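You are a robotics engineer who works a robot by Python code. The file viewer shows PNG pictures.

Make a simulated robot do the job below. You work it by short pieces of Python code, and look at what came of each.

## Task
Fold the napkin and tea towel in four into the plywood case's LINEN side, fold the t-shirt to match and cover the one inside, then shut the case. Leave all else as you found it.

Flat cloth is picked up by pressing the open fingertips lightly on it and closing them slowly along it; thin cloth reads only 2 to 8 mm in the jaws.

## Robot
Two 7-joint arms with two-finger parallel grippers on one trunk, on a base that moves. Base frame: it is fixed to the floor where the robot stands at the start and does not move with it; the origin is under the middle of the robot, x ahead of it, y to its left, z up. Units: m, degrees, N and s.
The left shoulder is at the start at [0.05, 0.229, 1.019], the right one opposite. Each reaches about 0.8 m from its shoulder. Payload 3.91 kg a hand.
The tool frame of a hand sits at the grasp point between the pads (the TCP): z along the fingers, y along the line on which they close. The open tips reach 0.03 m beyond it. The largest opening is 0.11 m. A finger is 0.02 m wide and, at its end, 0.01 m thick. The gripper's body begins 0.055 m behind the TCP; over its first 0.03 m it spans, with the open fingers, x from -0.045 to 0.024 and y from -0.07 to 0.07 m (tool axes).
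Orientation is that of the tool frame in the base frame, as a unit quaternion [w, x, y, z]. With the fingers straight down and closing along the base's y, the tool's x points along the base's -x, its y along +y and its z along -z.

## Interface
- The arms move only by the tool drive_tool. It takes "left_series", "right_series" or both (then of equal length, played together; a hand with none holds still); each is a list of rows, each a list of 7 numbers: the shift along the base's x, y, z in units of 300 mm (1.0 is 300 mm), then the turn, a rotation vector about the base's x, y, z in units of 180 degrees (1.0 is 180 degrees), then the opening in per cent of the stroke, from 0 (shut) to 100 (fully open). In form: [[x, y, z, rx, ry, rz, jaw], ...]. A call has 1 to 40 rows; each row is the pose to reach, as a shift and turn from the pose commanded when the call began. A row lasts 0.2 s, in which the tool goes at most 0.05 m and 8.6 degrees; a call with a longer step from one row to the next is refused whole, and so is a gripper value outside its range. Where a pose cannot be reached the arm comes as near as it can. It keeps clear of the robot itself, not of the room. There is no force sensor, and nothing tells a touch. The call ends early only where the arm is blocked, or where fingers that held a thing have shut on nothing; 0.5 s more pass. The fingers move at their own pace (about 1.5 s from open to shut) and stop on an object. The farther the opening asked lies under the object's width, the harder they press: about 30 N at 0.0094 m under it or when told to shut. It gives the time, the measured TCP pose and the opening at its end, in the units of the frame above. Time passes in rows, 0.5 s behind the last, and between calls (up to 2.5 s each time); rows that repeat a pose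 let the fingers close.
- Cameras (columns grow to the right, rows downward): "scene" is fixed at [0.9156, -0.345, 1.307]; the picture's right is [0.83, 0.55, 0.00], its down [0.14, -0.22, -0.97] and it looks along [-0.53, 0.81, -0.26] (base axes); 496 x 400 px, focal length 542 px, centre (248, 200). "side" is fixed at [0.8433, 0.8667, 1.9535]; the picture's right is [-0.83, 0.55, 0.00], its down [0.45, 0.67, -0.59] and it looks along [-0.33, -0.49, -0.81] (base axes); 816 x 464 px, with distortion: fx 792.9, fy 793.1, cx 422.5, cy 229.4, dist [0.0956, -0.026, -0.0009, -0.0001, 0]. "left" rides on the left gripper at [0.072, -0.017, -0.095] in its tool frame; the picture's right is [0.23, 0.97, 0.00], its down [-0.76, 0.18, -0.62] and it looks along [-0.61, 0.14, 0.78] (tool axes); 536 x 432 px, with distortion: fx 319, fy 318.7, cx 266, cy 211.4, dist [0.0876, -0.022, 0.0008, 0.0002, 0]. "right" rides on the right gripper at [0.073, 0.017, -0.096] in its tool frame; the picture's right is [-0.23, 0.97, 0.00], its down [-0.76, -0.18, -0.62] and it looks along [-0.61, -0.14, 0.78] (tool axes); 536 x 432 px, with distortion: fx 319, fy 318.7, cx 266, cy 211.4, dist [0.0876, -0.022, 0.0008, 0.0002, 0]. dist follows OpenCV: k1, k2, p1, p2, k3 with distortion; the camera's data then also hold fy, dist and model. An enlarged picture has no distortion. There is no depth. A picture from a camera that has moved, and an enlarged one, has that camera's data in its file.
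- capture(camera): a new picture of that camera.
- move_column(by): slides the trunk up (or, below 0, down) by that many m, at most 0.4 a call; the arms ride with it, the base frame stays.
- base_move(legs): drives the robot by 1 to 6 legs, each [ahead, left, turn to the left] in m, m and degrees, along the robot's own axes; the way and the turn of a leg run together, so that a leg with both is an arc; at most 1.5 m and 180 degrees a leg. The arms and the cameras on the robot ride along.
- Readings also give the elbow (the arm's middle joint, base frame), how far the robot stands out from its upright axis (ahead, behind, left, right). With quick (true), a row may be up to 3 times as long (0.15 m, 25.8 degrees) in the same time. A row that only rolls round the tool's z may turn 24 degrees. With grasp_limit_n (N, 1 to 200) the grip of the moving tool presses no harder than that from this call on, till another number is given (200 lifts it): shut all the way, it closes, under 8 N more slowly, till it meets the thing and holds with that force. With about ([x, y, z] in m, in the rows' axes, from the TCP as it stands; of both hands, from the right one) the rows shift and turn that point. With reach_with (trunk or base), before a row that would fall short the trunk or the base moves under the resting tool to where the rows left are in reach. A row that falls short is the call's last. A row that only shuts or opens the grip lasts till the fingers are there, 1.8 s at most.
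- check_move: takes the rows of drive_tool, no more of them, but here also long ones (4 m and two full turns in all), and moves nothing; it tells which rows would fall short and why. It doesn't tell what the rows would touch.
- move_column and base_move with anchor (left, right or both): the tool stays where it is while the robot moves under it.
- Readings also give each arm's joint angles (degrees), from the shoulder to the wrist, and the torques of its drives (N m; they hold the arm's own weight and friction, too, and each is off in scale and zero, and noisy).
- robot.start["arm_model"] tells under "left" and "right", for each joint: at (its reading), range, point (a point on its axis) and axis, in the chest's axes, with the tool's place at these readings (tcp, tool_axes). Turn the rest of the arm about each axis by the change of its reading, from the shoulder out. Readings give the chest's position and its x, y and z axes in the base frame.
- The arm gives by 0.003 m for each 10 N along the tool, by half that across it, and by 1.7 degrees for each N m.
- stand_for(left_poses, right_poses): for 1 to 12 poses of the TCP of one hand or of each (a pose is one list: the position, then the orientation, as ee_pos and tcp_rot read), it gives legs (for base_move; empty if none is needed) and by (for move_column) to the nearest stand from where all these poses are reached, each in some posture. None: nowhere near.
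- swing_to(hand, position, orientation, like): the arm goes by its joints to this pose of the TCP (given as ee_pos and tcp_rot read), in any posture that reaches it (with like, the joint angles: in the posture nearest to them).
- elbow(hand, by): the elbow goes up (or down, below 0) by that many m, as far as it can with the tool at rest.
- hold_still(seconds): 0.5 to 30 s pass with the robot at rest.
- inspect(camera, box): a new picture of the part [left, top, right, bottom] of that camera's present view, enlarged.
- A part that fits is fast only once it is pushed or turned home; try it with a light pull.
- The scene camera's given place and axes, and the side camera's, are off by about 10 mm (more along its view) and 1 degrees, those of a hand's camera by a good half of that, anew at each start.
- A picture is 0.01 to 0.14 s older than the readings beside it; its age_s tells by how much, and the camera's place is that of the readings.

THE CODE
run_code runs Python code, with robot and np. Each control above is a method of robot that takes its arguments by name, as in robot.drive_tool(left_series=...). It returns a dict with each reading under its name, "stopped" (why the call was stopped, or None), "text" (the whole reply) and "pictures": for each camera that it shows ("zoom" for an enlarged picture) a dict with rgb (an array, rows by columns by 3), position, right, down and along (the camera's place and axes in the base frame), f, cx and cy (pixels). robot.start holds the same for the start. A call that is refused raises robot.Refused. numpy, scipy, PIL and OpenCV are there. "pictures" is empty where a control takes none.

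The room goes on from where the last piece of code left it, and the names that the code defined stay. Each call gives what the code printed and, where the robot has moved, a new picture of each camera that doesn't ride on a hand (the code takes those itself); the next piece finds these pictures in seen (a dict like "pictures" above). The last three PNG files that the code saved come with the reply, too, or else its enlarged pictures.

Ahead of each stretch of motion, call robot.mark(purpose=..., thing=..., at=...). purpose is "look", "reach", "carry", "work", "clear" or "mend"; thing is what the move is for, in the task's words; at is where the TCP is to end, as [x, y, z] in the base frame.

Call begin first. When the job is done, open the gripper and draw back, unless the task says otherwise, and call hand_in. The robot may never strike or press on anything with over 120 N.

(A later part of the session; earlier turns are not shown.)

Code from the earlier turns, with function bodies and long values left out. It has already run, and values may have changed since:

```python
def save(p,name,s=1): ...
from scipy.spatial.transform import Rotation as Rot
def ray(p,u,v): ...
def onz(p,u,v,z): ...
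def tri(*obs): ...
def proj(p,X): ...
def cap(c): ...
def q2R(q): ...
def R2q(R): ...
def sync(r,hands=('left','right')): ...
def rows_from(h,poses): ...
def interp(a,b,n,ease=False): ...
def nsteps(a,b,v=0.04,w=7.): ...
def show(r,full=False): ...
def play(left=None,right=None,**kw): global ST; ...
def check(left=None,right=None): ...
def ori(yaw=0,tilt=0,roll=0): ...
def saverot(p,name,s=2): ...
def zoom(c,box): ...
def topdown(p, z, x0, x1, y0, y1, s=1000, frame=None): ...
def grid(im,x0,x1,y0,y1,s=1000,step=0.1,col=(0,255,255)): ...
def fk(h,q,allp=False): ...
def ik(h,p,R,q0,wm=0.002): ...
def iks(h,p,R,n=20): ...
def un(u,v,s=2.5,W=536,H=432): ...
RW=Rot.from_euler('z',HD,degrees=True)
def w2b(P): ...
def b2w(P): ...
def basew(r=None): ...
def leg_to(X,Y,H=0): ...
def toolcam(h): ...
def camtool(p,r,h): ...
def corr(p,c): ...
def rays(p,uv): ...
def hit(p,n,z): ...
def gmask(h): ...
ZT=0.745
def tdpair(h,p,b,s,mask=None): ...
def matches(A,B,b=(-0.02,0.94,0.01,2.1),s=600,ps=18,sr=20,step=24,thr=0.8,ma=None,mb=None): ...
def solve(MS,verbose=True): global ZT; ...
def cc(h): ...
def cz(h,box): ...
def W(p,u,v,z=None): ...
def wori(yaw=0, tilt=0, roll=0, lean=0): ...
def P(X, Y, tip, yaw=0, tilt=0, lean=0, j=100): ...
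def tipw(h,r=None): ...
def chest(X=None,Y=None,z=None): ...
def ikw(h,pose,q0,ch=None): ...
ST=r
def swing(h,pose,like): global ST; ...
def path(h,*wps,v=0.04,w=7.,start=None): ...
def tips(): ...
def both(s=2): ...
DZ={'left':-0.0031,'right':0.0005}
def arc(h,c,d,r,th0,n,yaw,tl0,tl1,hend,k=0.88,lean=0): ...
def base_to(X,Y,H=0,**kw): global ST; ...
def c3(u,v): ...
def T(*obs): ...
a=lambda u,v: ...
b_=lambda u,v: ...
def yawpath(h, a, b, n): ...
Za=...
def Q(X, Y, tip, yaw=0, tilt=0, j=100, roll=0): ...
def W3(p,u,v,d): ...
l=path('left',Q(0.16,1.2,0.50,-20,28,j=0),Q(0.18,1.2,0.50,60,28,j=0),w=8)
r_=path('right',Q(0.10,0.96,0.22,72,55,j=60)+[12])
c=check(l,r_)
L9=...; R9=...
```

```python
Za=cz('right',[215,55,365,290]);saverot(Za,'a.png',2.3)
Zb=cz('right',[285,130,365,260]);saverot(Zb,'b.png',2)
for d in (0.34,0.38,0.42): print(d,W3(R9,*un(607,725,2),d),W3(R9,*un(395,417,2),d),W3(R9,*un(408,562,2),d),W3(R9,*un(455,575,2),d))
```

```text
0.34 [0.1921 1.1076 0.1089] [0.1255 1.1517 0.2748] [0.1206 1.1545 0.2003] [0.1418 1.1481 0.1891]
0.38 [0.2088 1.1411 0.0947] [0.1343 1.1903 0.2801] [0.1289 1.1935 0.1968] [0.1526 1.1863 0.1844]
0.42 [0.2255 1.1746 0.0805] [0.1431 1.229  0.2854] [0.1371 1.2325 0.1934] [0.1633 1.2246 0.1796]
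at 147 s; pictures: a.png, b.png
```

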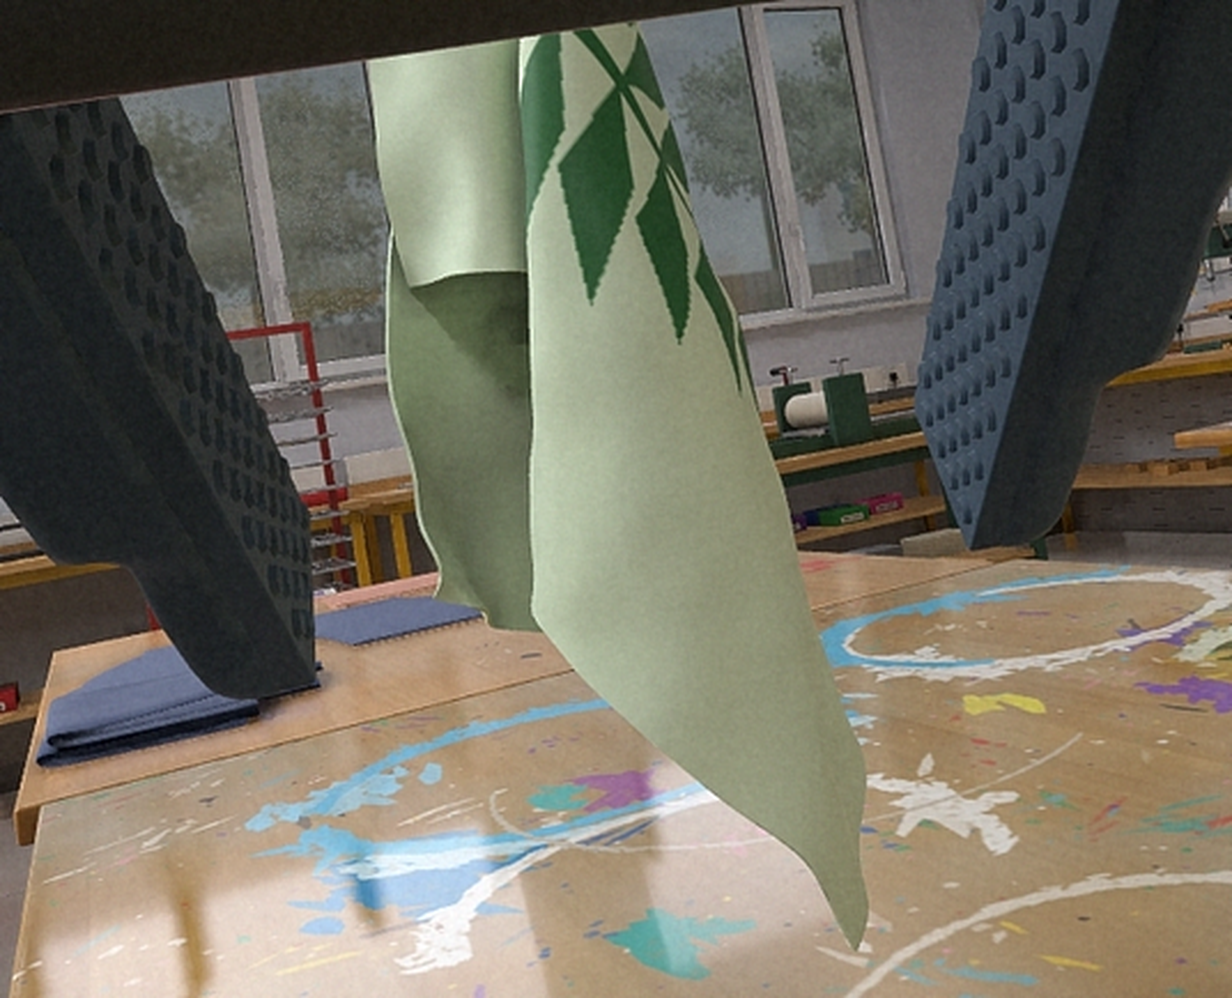

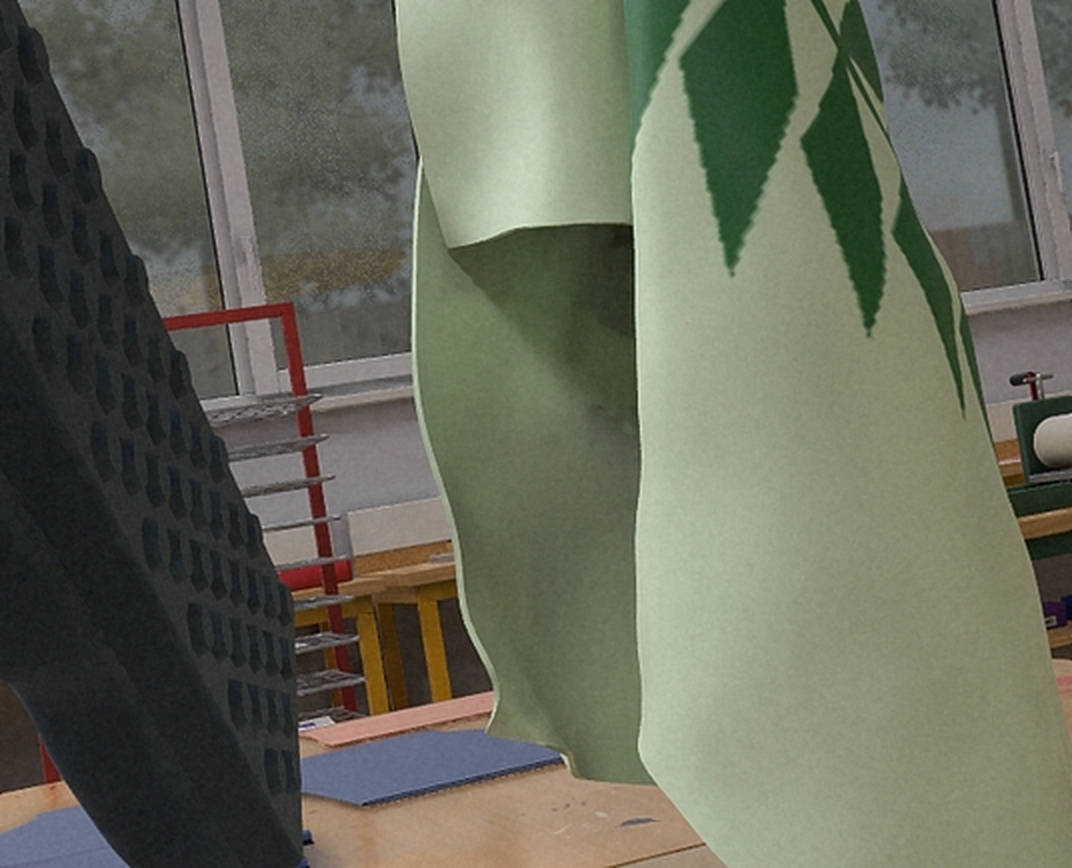

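```python
ZB1=Zb;ZB1a=Za
r_=path('right',Q(0.072,1.135,0.205,55,85,j=40),v=0.03,w=6)
c=check(None,r_)
if 'every row' in c['text']:
    robot.mark(purpose='reach',thing='tea towel',at=r_[-1][0].tolist())
    r=play(None,r_);tips()
    L9,R9=both()
```

```text
every row is in reach
t 148.8 stopped None base [1.2542, 1.367, -74.8] chest z 1.2006
  left [1.5586, 0.9349, 1.2779] err [0.     0.0004 0.0003] rerr 0.5 w 0.0019 q [136.3, 23.1, -113.0, 82.0, 104.4, -104.5, 107.5]
  right [1.4533, 1.0274, 0.9591] err [ 0.0002 -0.0008  0.0003] rerr 0.3 w 0.044 q [13.0, 16.6, -56.3, 114.1, 4.0, -22.6, 16.1]
tips L [0.1798 1.2002 0.5004] R [0.0729 1.135  0.2052] torq [11.24, -0.23, 3.2, -3.87, -0.54, -0.18, 0.08] [4.02, -2.12, 3.4, 6.54, -0.17, 1.29, 0.03]
at 149 s; pictures: scene, side, a.png, b.png
```

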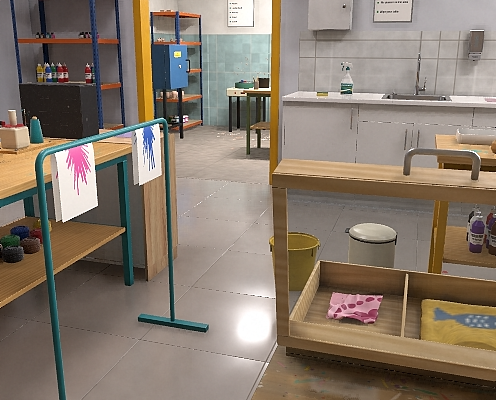

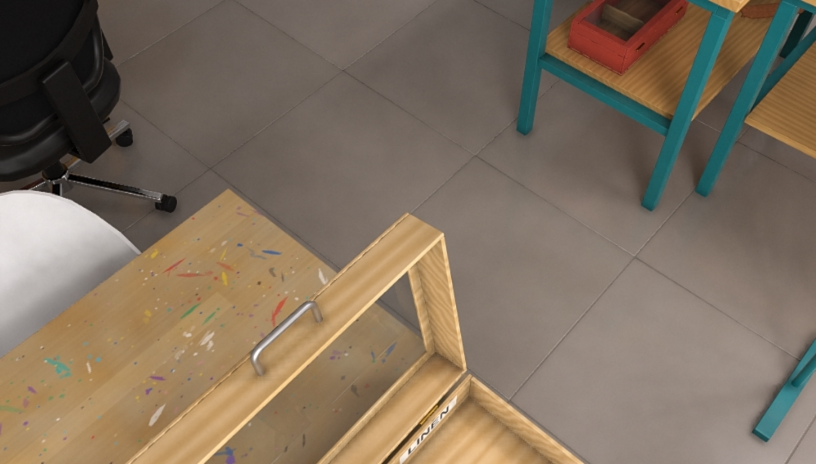

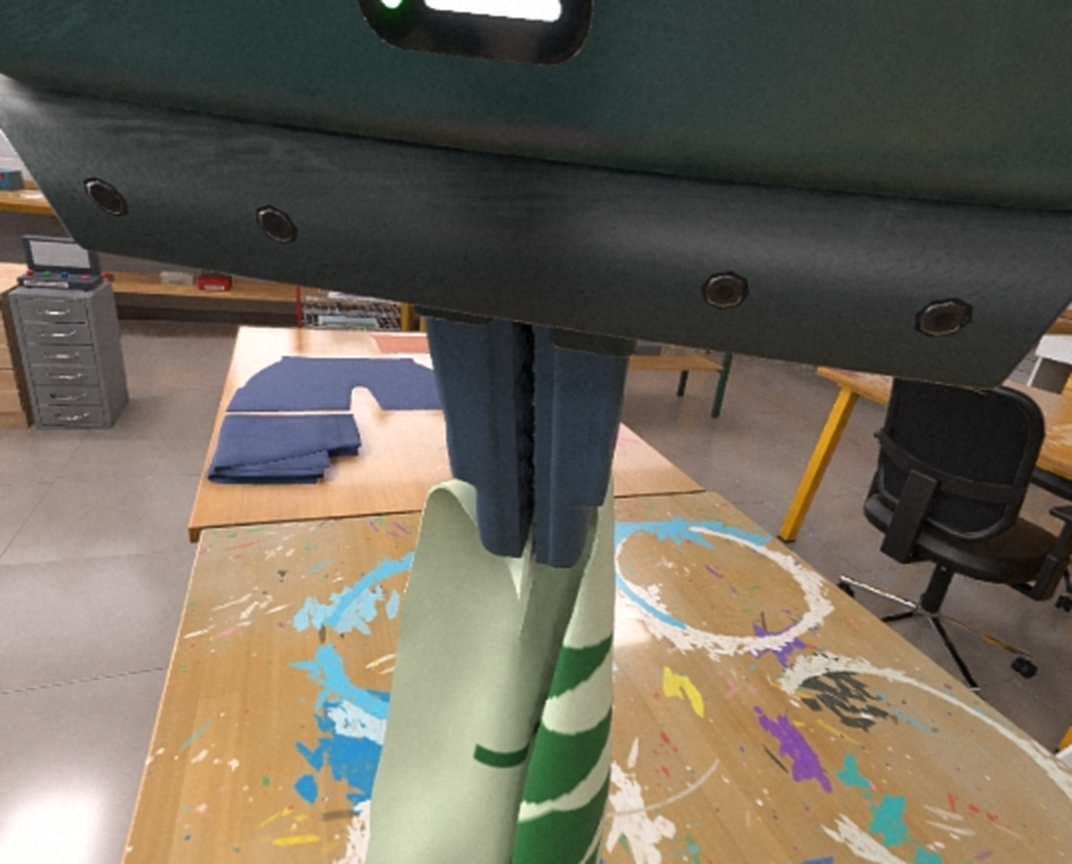

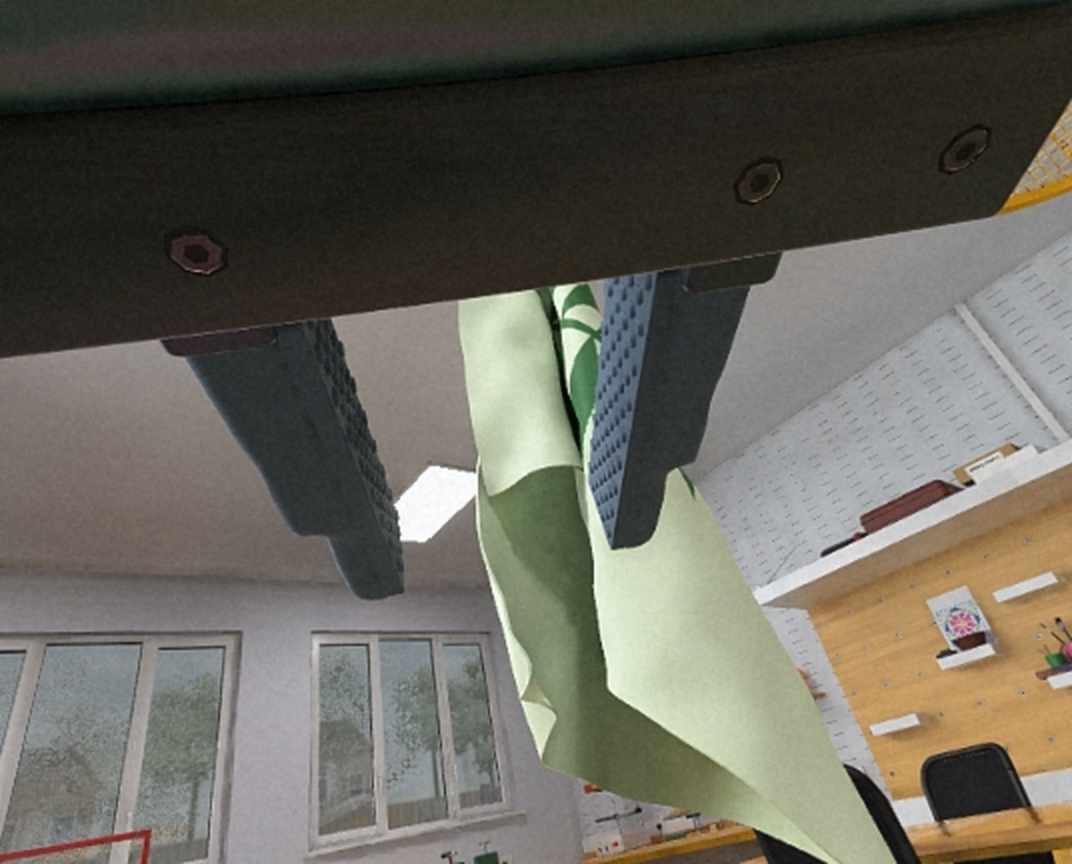

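```python
ZB2=cz('right',[225,35,315,205]);saverot(ZB2,'a.png',2.3)
print('B',T((R9,*un(523,699,2)),(ZB1,*un(487,733,2))))
print('B kink',T((R9,*un(556,714,2)),(ZB1,*un(568,760,2))))
print('D',T((R9,*un(490,496,2)),(ZB1,*un(450,248,2))))
print('fold',T((R9,*un(610,688,2)),(ZB1,*un(642,755,2))))
```

```text
B (array([0.1343, 1.2204, 0.1924]), np.float64(0.0011))
B kink (array([0.1473, 1.2192, 0.1855]), np.float64(0.0001))
D (array([0.1457, 1.2326, 0.2837]), np.float64(0.0017))
fold (array([0.1546, 1.1965, 0.1864]), np.float64(0.0007))
at 149 s; pictures: a.png
```

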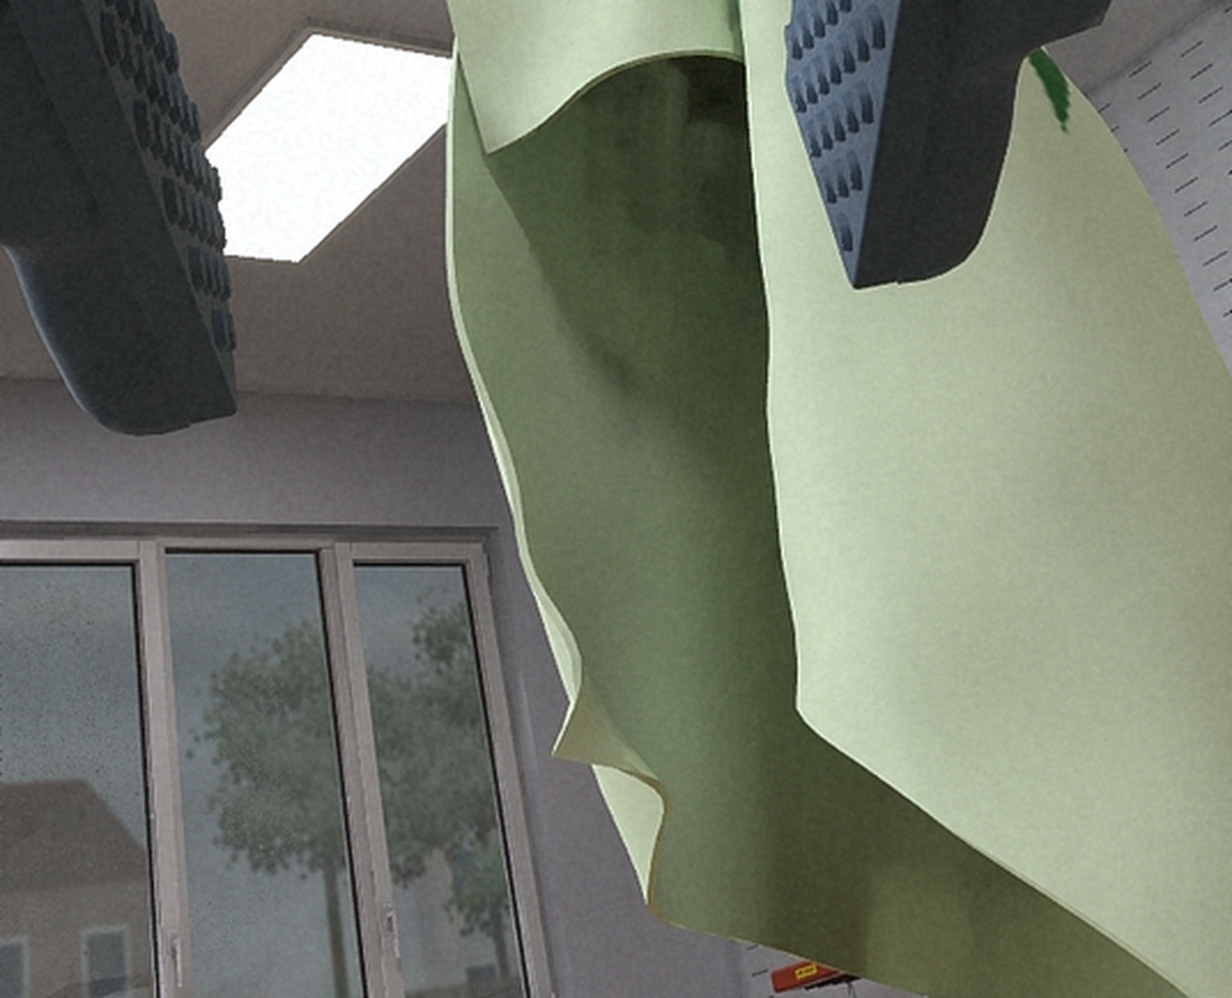

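```python
r_=path('right',Q(0.115,1.187,0.202,55,86,j=28)+[3],Q(0.153,1.241,0.201,55,88,j=28)+[4])
robot.mark(purpose='reach',thing='tea towel',at=r_[-1][0].tolist())
r=play(None,r_);tips()
R9=cc('right');saverot(R9,'b.png',2)
```

```text
t 151.3 stopped None base [1.2542, 1.367, -74.8] chest z 1.2005
  left [1.5585, 0.9349, 1.2779] err [-0.0001  0.0004  0.0003] rerr 0.5 w 0.0019 q [136.3, 23.1, -113.0, 82.0, 104.4, -104.5, 107.5]
  right [1.5761, 0.9773, 0.953] err [-0.0004 -0.0006 -0.0002] rerr 0.2 w 0.0311 q [25.6, -3.4, -57.4, 83.2, 4.5, -12.1, 15.1]
tips L [0.1798 1.2001 0.5004] R [0.1534 1.2405 0.2009] torq [11.1, -0.39, 3.11, -4.17, -0.52, -0.21, 0.06] [6.15, -7.06, 3.64, 6.46, -0.1, 1.19, 0.06]
at 151 s; pictures: scene, side, b.png
```

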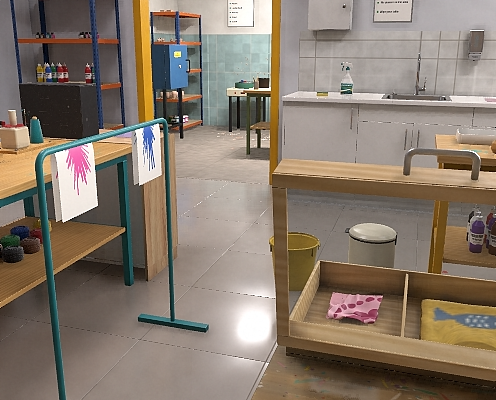

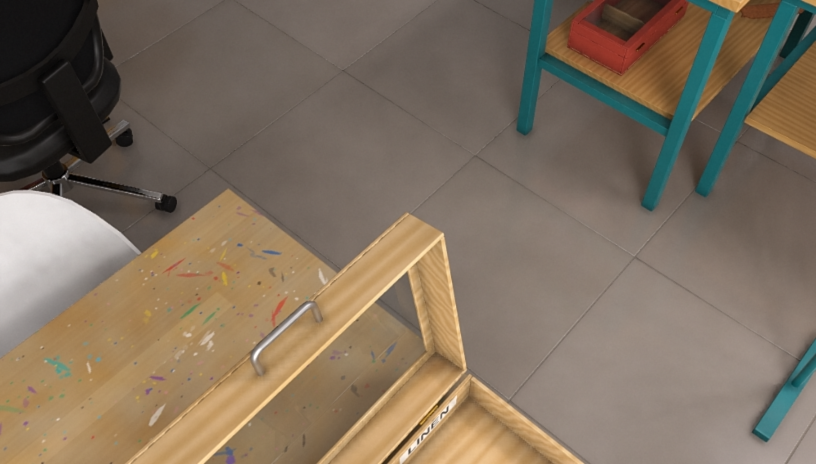

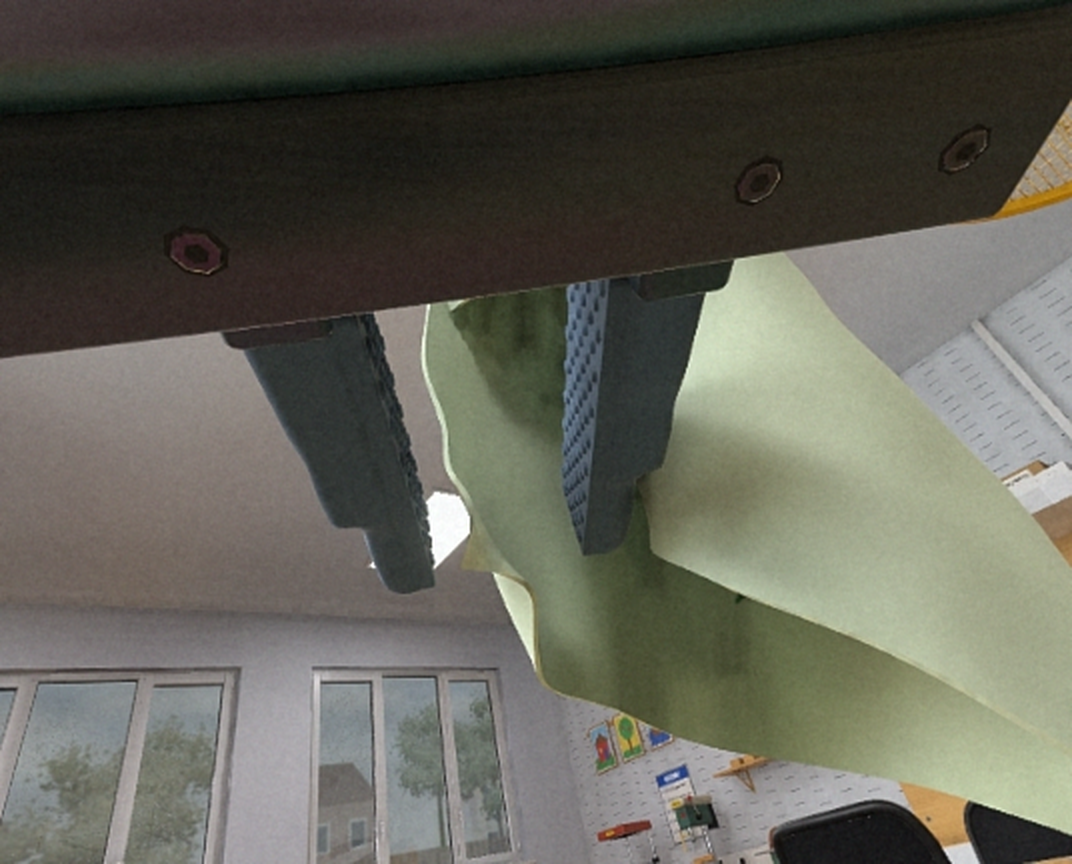

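```python
def intool(h,Pb):
    R=q2R(ST[h+'_tcp_rot']);return R.inv().apply(np.array(Pb)-np.array(ST[h+'_ee_pos']))
for hh in (0.190,0.1924,0.195):
    x=onz(R9,*un(463,570,2),ZT+hh);print(b2w(x),intool('right',x))
x=onz(R9,*un(528,583,2),ZT+0.1855);print(intool('right',x))
x=onz(R9,*un(653,551,2),ZT+0.1864);print(intool('right',x))
```

```text
[0.1422 1.2404 0.9412] [0.0111 0.0092 0.0239]
[0.1448 1.2445 0.9436] [0.0085 0.0093 0.0286]
[0.1477 1.2488 0.9462] [0.0057 0.0094 0.0337]
[ 0.0155 -0.0035  0.0266]
[ 0.0147 -0.0306  0.0252]
at 151 s; pictures: none, as the robot has not moved
```

```python
r_=path('right',Q(0.149,1.2455,0.201,55,88,j=20)+[2],Q(0.149,1.2455,0.201,55,88,j=20)+[2])
robot.mark(purpose='reach',thing='tea towel',at=r_[-1][0].tolist())
r=play(None,r_);tips()
R9=cc('right');saverot(R9,'b.png',2)
Za=cz('right',[225,90,345,220]);saverot(Za,'a.png',2)
```

```text
t 152.2 stopped None base [1.2542, 1.367, -74.8] chest z 1.2005
  left [1.5586, 0.9349, 1.2779] err [0.     0.0004 0.0003] rerr 0.4 w 0.0019 q [136.3, 23.1, -113.0, 82.0, 104.4, -104.5, 107.5]
  right [1.5795, 0.9822, 0.9529] err [-0.0003 -0.0007 -0.0003] rerr 0.3 w 0.0221 q [24.8, -4.2, -57.2, 83.2, 3.7, -12.4, 14.8]
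tips L [0.1798 1.2002 0.5003] R [0.1495 1.2451 0.2007] torq [11.17, -0.59, 3.17, -4.1, -0.56, -0.19, 0.06] [6.22, -6.87, 3.43, 6.59, -0.01, 1.37, 0.07]
at 153 s; pictures: scene, side, b.png, a.png
```

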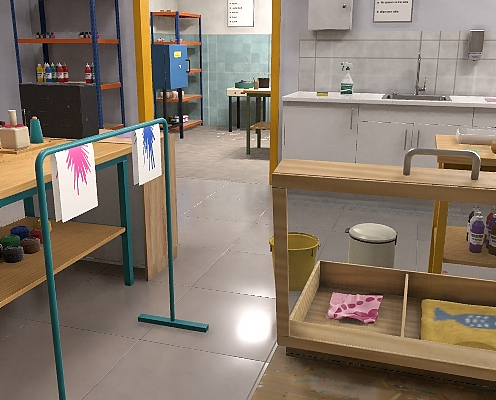

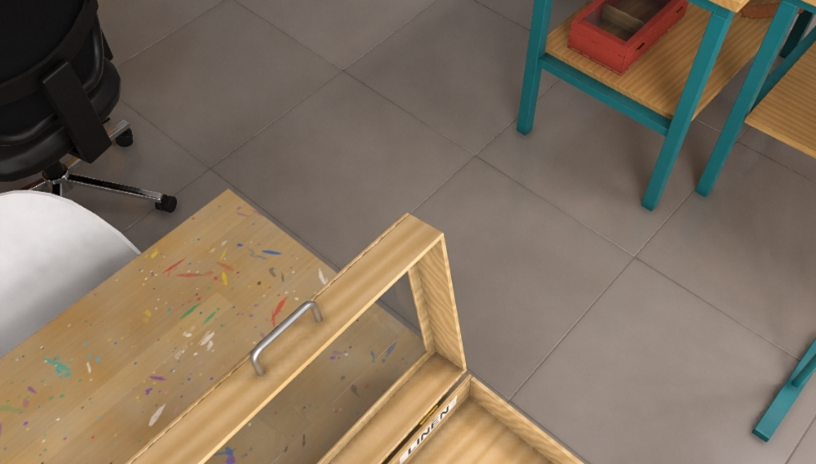

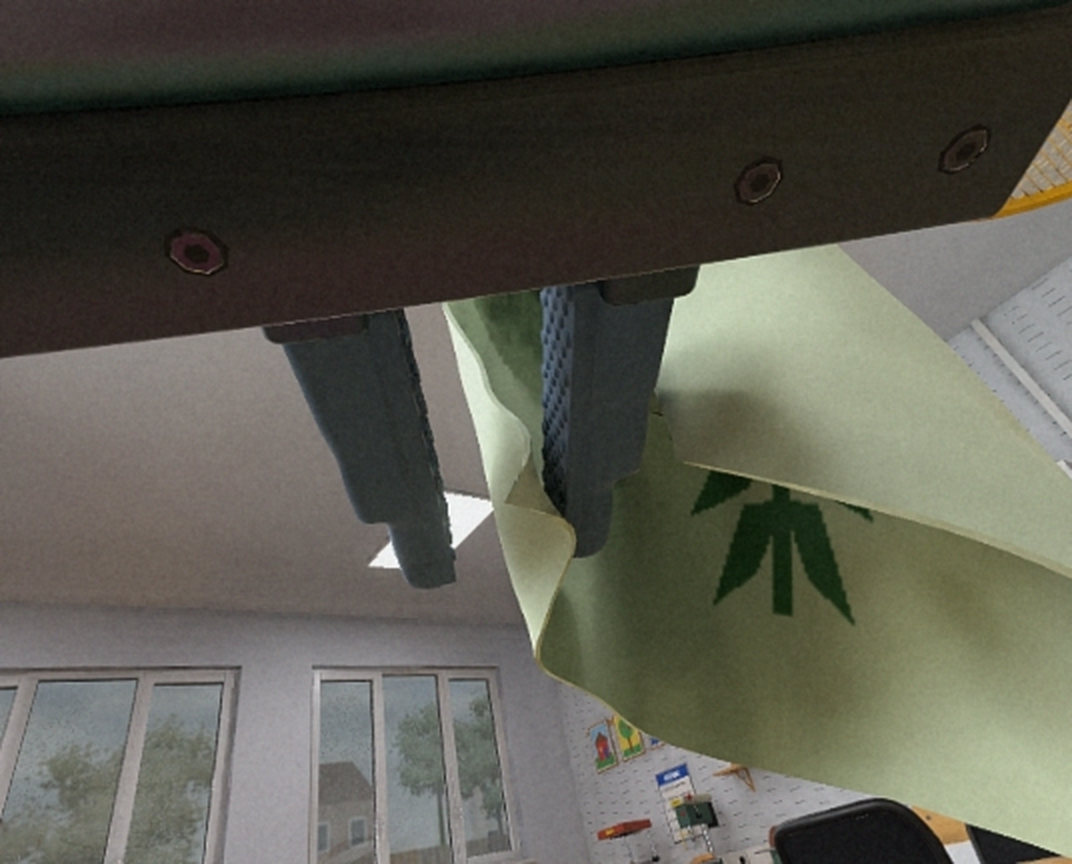

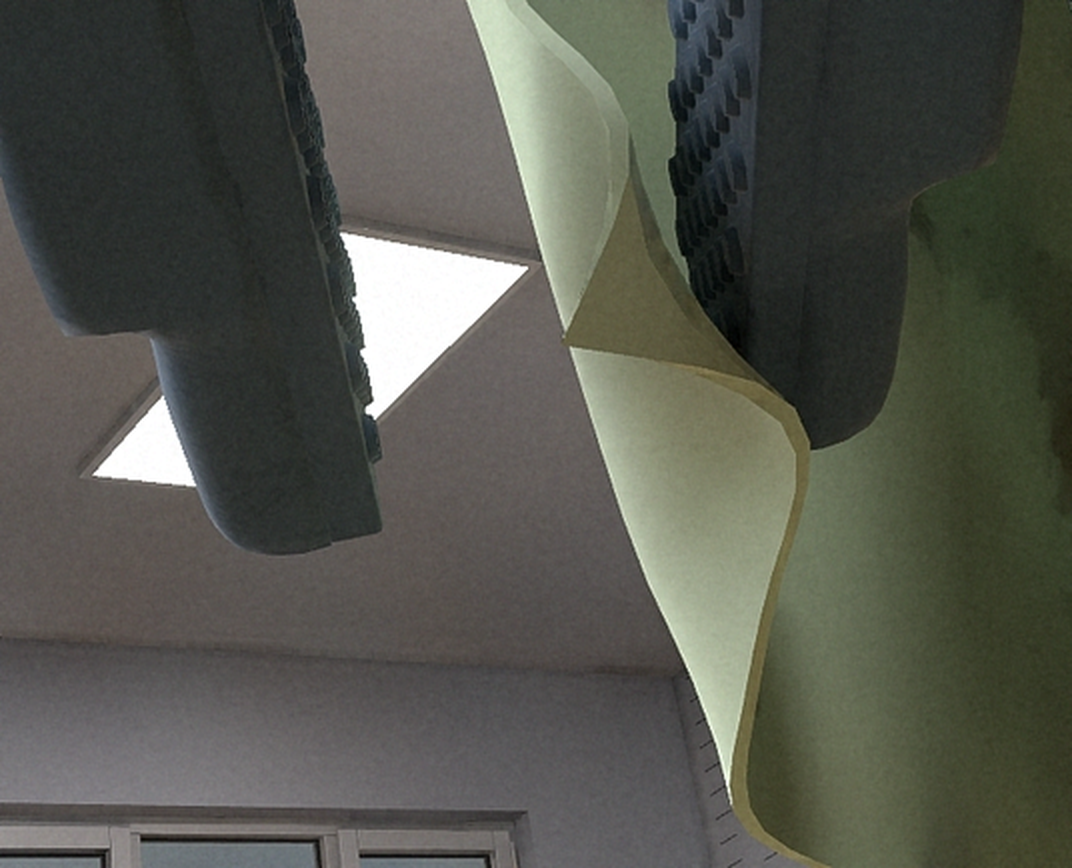

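```python
r_=path('right',Q(0.152,1.2445,0.201,55,88,j=0)+[4],Q(0.152,1.2445,0.201,55,88,j=0)+[1])
robot.mark(purpose='reach',thing='tea towel',at=r_[-1][0].tolist())
r=play(None,r_);tips()
def sm(t): return 3*t*t-2*t**3
n=22;l=[];r_=[]
for i in range(1,n+1):
    t=i/n
    m=np.array([0.166,1.222,0.35])+(np.array([0.10,1.02,0.38])-np.array([0.166,1.222,0.35]))*t
    a=np.radians(-8+98*t);dv=np.array([0.028*(1-t)/0.3,np.sin(a),np.cos(a)]);dv/=np.linalg.norm(dv);dv*=0.5*(0.302-0.02*np.sin(np.pi*t)-0.007*t)
    l.append(Q(*(m+dv),60-150*t,28-18*t,j=0));r_.append(Q(*(m-dv),55+35*t,88-78*t,j=0))
if ST['right_width']>0.0005:
    c=check(l,r_)
    if 'every row' in c['text']:
        robot.mark(purpose='work',thing='tea towel',at=r_[-1][0].tolist())
        r=play(l,r_);tips()
L9,R9=both()
```

```text
t 154.8 stopped None base [1.2542, 1.367, -74.8] chest z 1.2005
  left [1.5586, 0.9349, 1.2779] err [0.     0.0004 0.0003] rerr 0.4 w 0.0019 q [136.3, 23.1, -113.0, 82.0, 104.4, -104.5, 107.5]
  right [1.5799, 0.9795, 0.9533] err [ 0.0003 -0.0003  0.0001] rerr 0.3 w 0.002 q [25.4, -4.2, -57.3, 82.8, 4.1, -12.2, 14.9]
tips L [0.1798 1.2002 0.5003] R [0.1522 1.2448 0.2011] torq [11.27, -0.64, 2.98, -4.15, -0.55, -0.19, 0.06] [6.26, -7.59, 3.59, 6.44, -0.08, 1.26, 0.04]
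every row is in reach
t 159.6 stopped None base [1.2542, 1.367, -74.8] chest z 1.2002
  left [1.5248, 1.001, 1.1605] err [-0.0001  0.     -0.0002] rerr 0.1 w 0.0019 q [115.5, 47.6, -95.1, 104.9, 115.4, -90.2, -31.3]
  right [1.2303, 0.9201, 1.161] err [ 0.0001 -0.0008  0.0003] rerr 0.2 w 0.002 q [96.9, 40.1, -71.4, 103.0, 105.4, -101.9, -23.2]
tips L [0.1    1.1674 0.3798] R [0.1007 0.8725 0.3803] torq [10.21, -1.82, 4.42, -2.16, -0.05, 0.11, 0.03] [8.65, -0.85, 8.18, -1.44, 0.03, 0.16, -0.01]
at 160 s; pictures: scene, side, a.png, b.png
```

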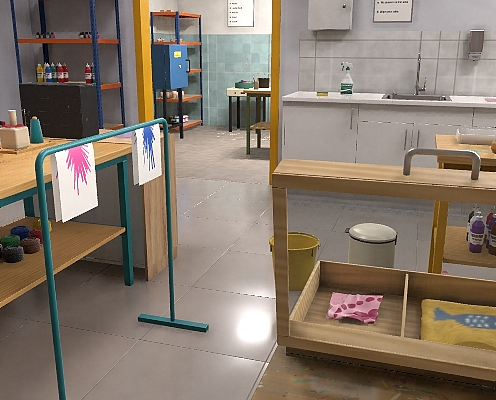

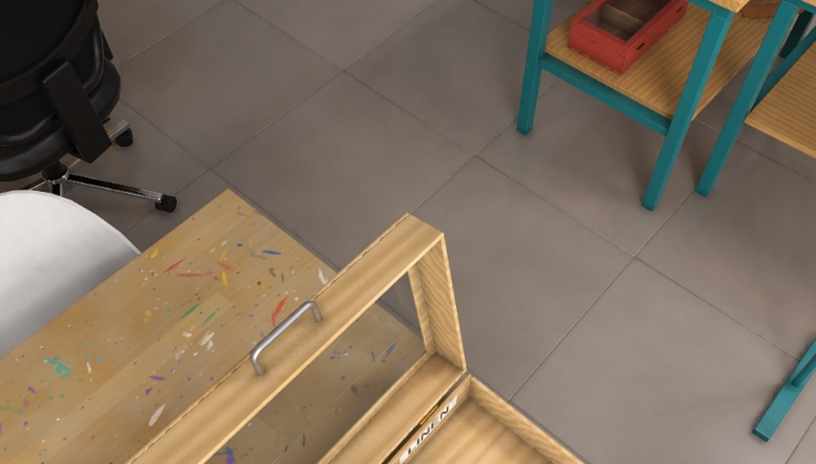

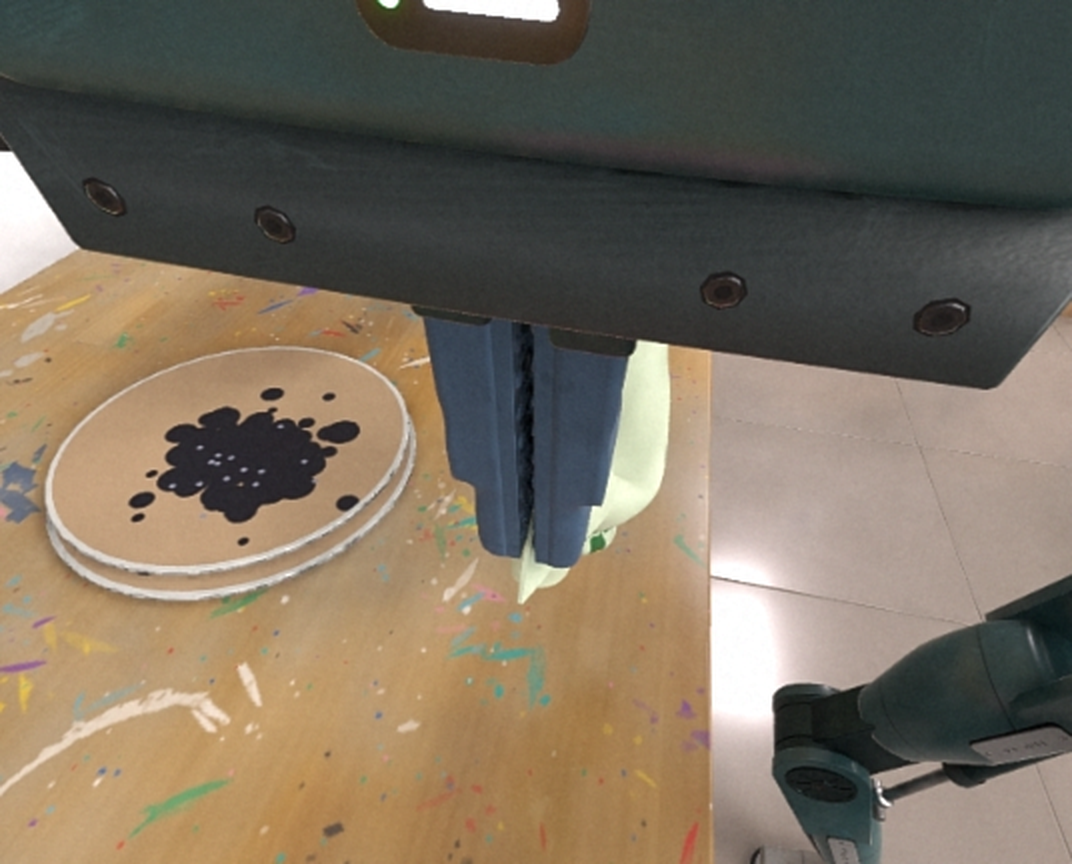

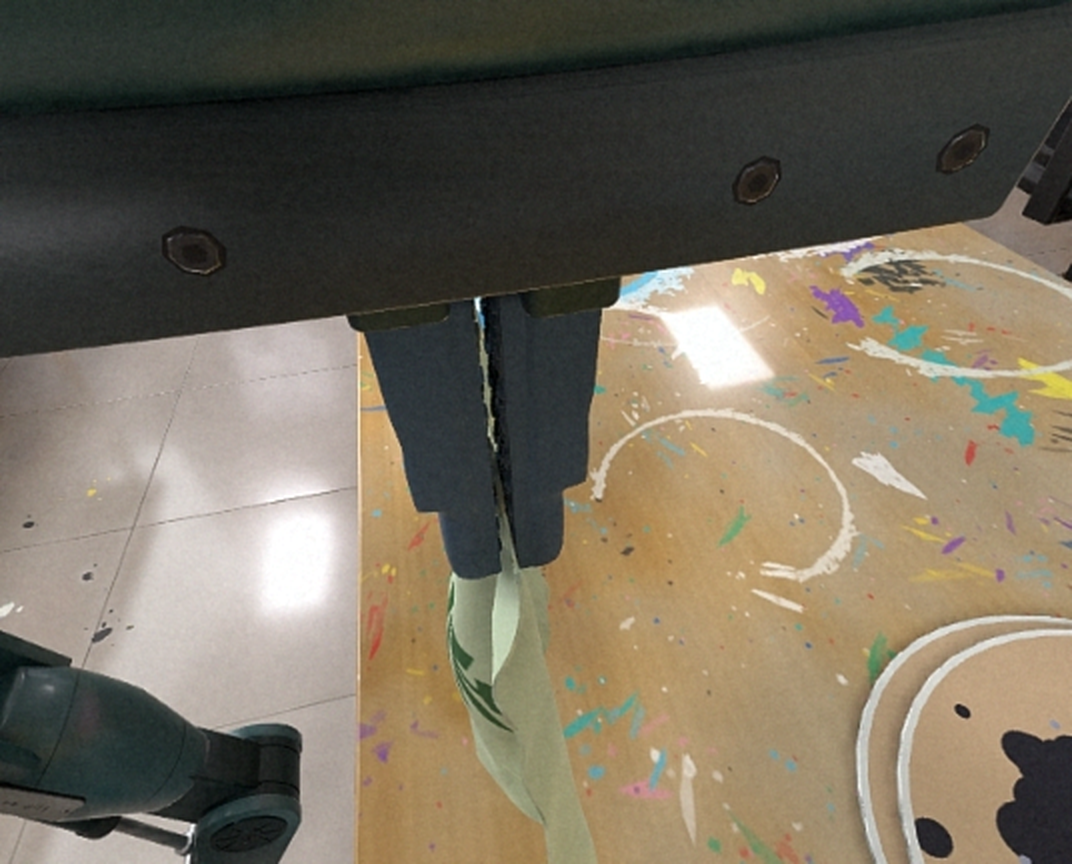

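```python
robot.mark(purpose='carry',thing='tea towel',at=P(0.12,1.17,0.38,90)[0].tolist())
r=base_to(-0.305,1.31);tips()
yl,yr=tipw('left')[1],tipw('right')[1];yc=(yl+yr)/2;hw=0.150
def sym(wps,yc,hw,ln=10,j=0):
    l=path('left',*[P(X,yc+hw,h+DZ['left'],-90,tl,-ln,j=j)+[n] for X,h,tl,n in wps])
    r=path('right',*[P(X,yc-hw,h+DZ['right'],90,tl,ln,j=j)+[n] for X,h,tl,n in wps])
    return l,r
l,r_=sym([(0.0,0.31,0,5),(-0.045,0.22,0,3),(-0.04,0.14,0,3),(0.03,0.09,-5,3),(0.12,0.06,-10,4),(0.26,0.045,-10,6)],yc,hw)
c=check(l,r_)
if 'every row' in c['text']:
    robot.mark(purpose='work',thing='tea towel',at=r_[-1][0].tolist())
    r=play(l,r_);tips()
L9,R9=both()
```

```text
base [-0.3075  1.2997 -0.5   ] None []
tips L [0.1213 1.4649 0.3801] R [0.1208 1.169  0.3797] torq [10.52, -2.65, 4.45, -2.5, -0.03, -0.01, -0.01] [8.43, 0.11, 8.63, -1.32, 0.08, 0.26, 0.02]
left hand would fall short: row 8, 9, 10 (row 8: joint 4 at its end (1 is at the shoulder); short by 0.034 m and 0.0 degrees; another posture of the arm reaches the last pose; with reach_with the robot looks for a place from which the rows are in reach)
right hand would fall short: row 8 (row 8: joint 4 at its end (1 is at the shoulder); short by 0.012 m and 0.0 degrees; another posture of the arm reaches the last pose; with reach_with the robot looks for a place from which the rows are in reach)
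at 163 s; pictures: scene, side, a.png, b.png
```

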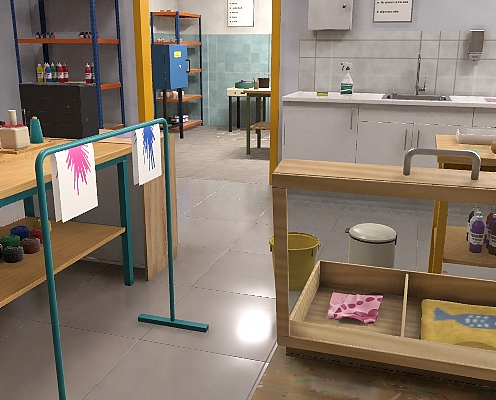

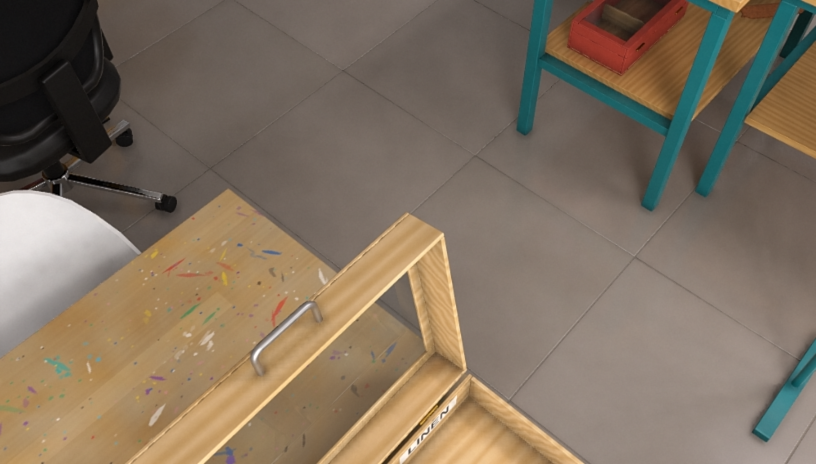

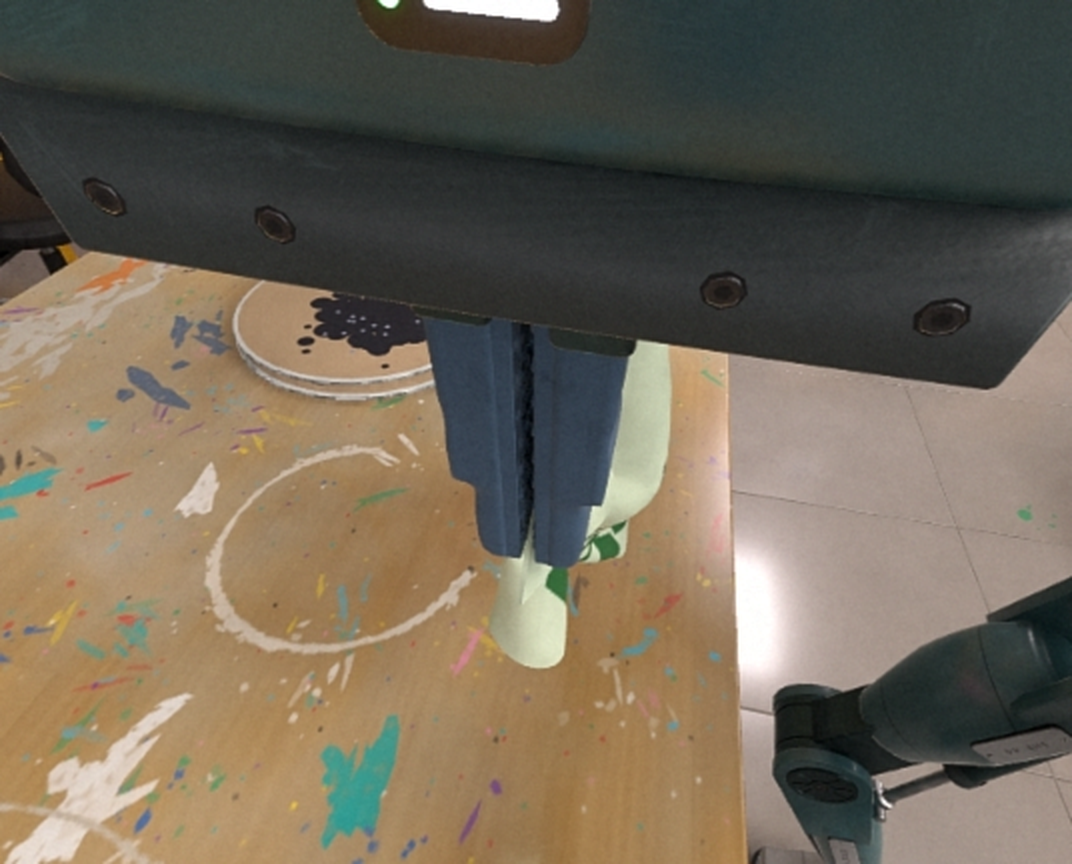

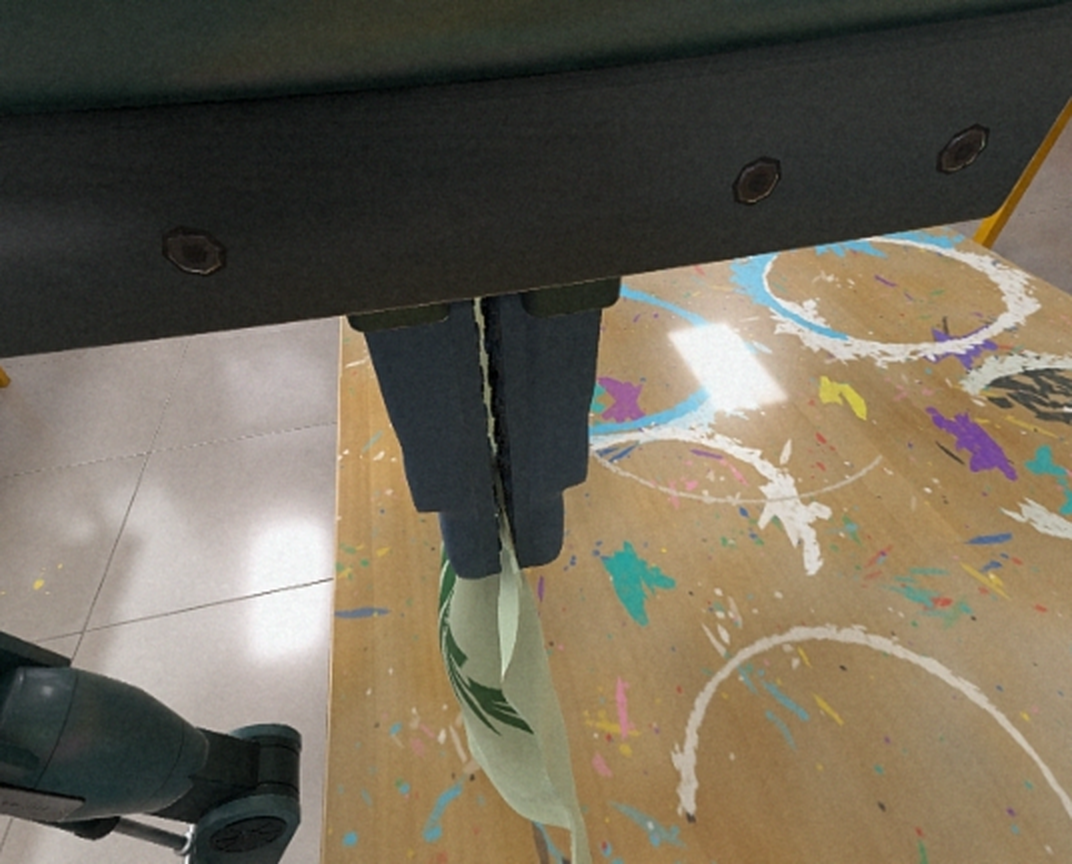

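```python
l,r_=sym([(0.0,0.31,-8,5),(-0.045,0.22,-15,3),(-0.04,0.14,-15,3),(0.03,0.09,-15,3),(0.12,0.06,-14,4),(0.24,0.045,-10,5)],yc,hw)
c=check(l,r_)
if 'every row' in c['text']:
    robot.mark(purpose='work',thing='tea towel',at=r_[-1][0].tolist())
    r=play(l,r_);tips()
    L9,R9=both()
```

```text
every row is in reach
t 169.5 stopped None base [1.5408, 1.4276, -75.3] chest z 1.1999
  left [1.8525, 0.9402, 0.8223] err [0.0006 0.0008 0.0001] rerr 0.3 w 0.0019 q [76.5, 22.5, -105.3, 51.7, 107.6, -70.3, -63.9]
  right [1.5527, 0.8578, 0.8257] err [ 0.0003 -0.0002 -0.0001] rerr 0.3 w 0.002 q [68.6, 18.0, -85.4, 49.2, 89.7, -78.8, -60.5]
tips L [0.2394 1.4676 0.0421] R [0.2402 1.1671 0.0454] torq [15.09, 0.53, 3.0, -0.69, 0.11, -0.15, 0.04] [11.37, -0.25, 6.81, 1.0, 0.27, -0.25, 0.0]
at 169 s; pictures: scene, side, a.png, b.png
```

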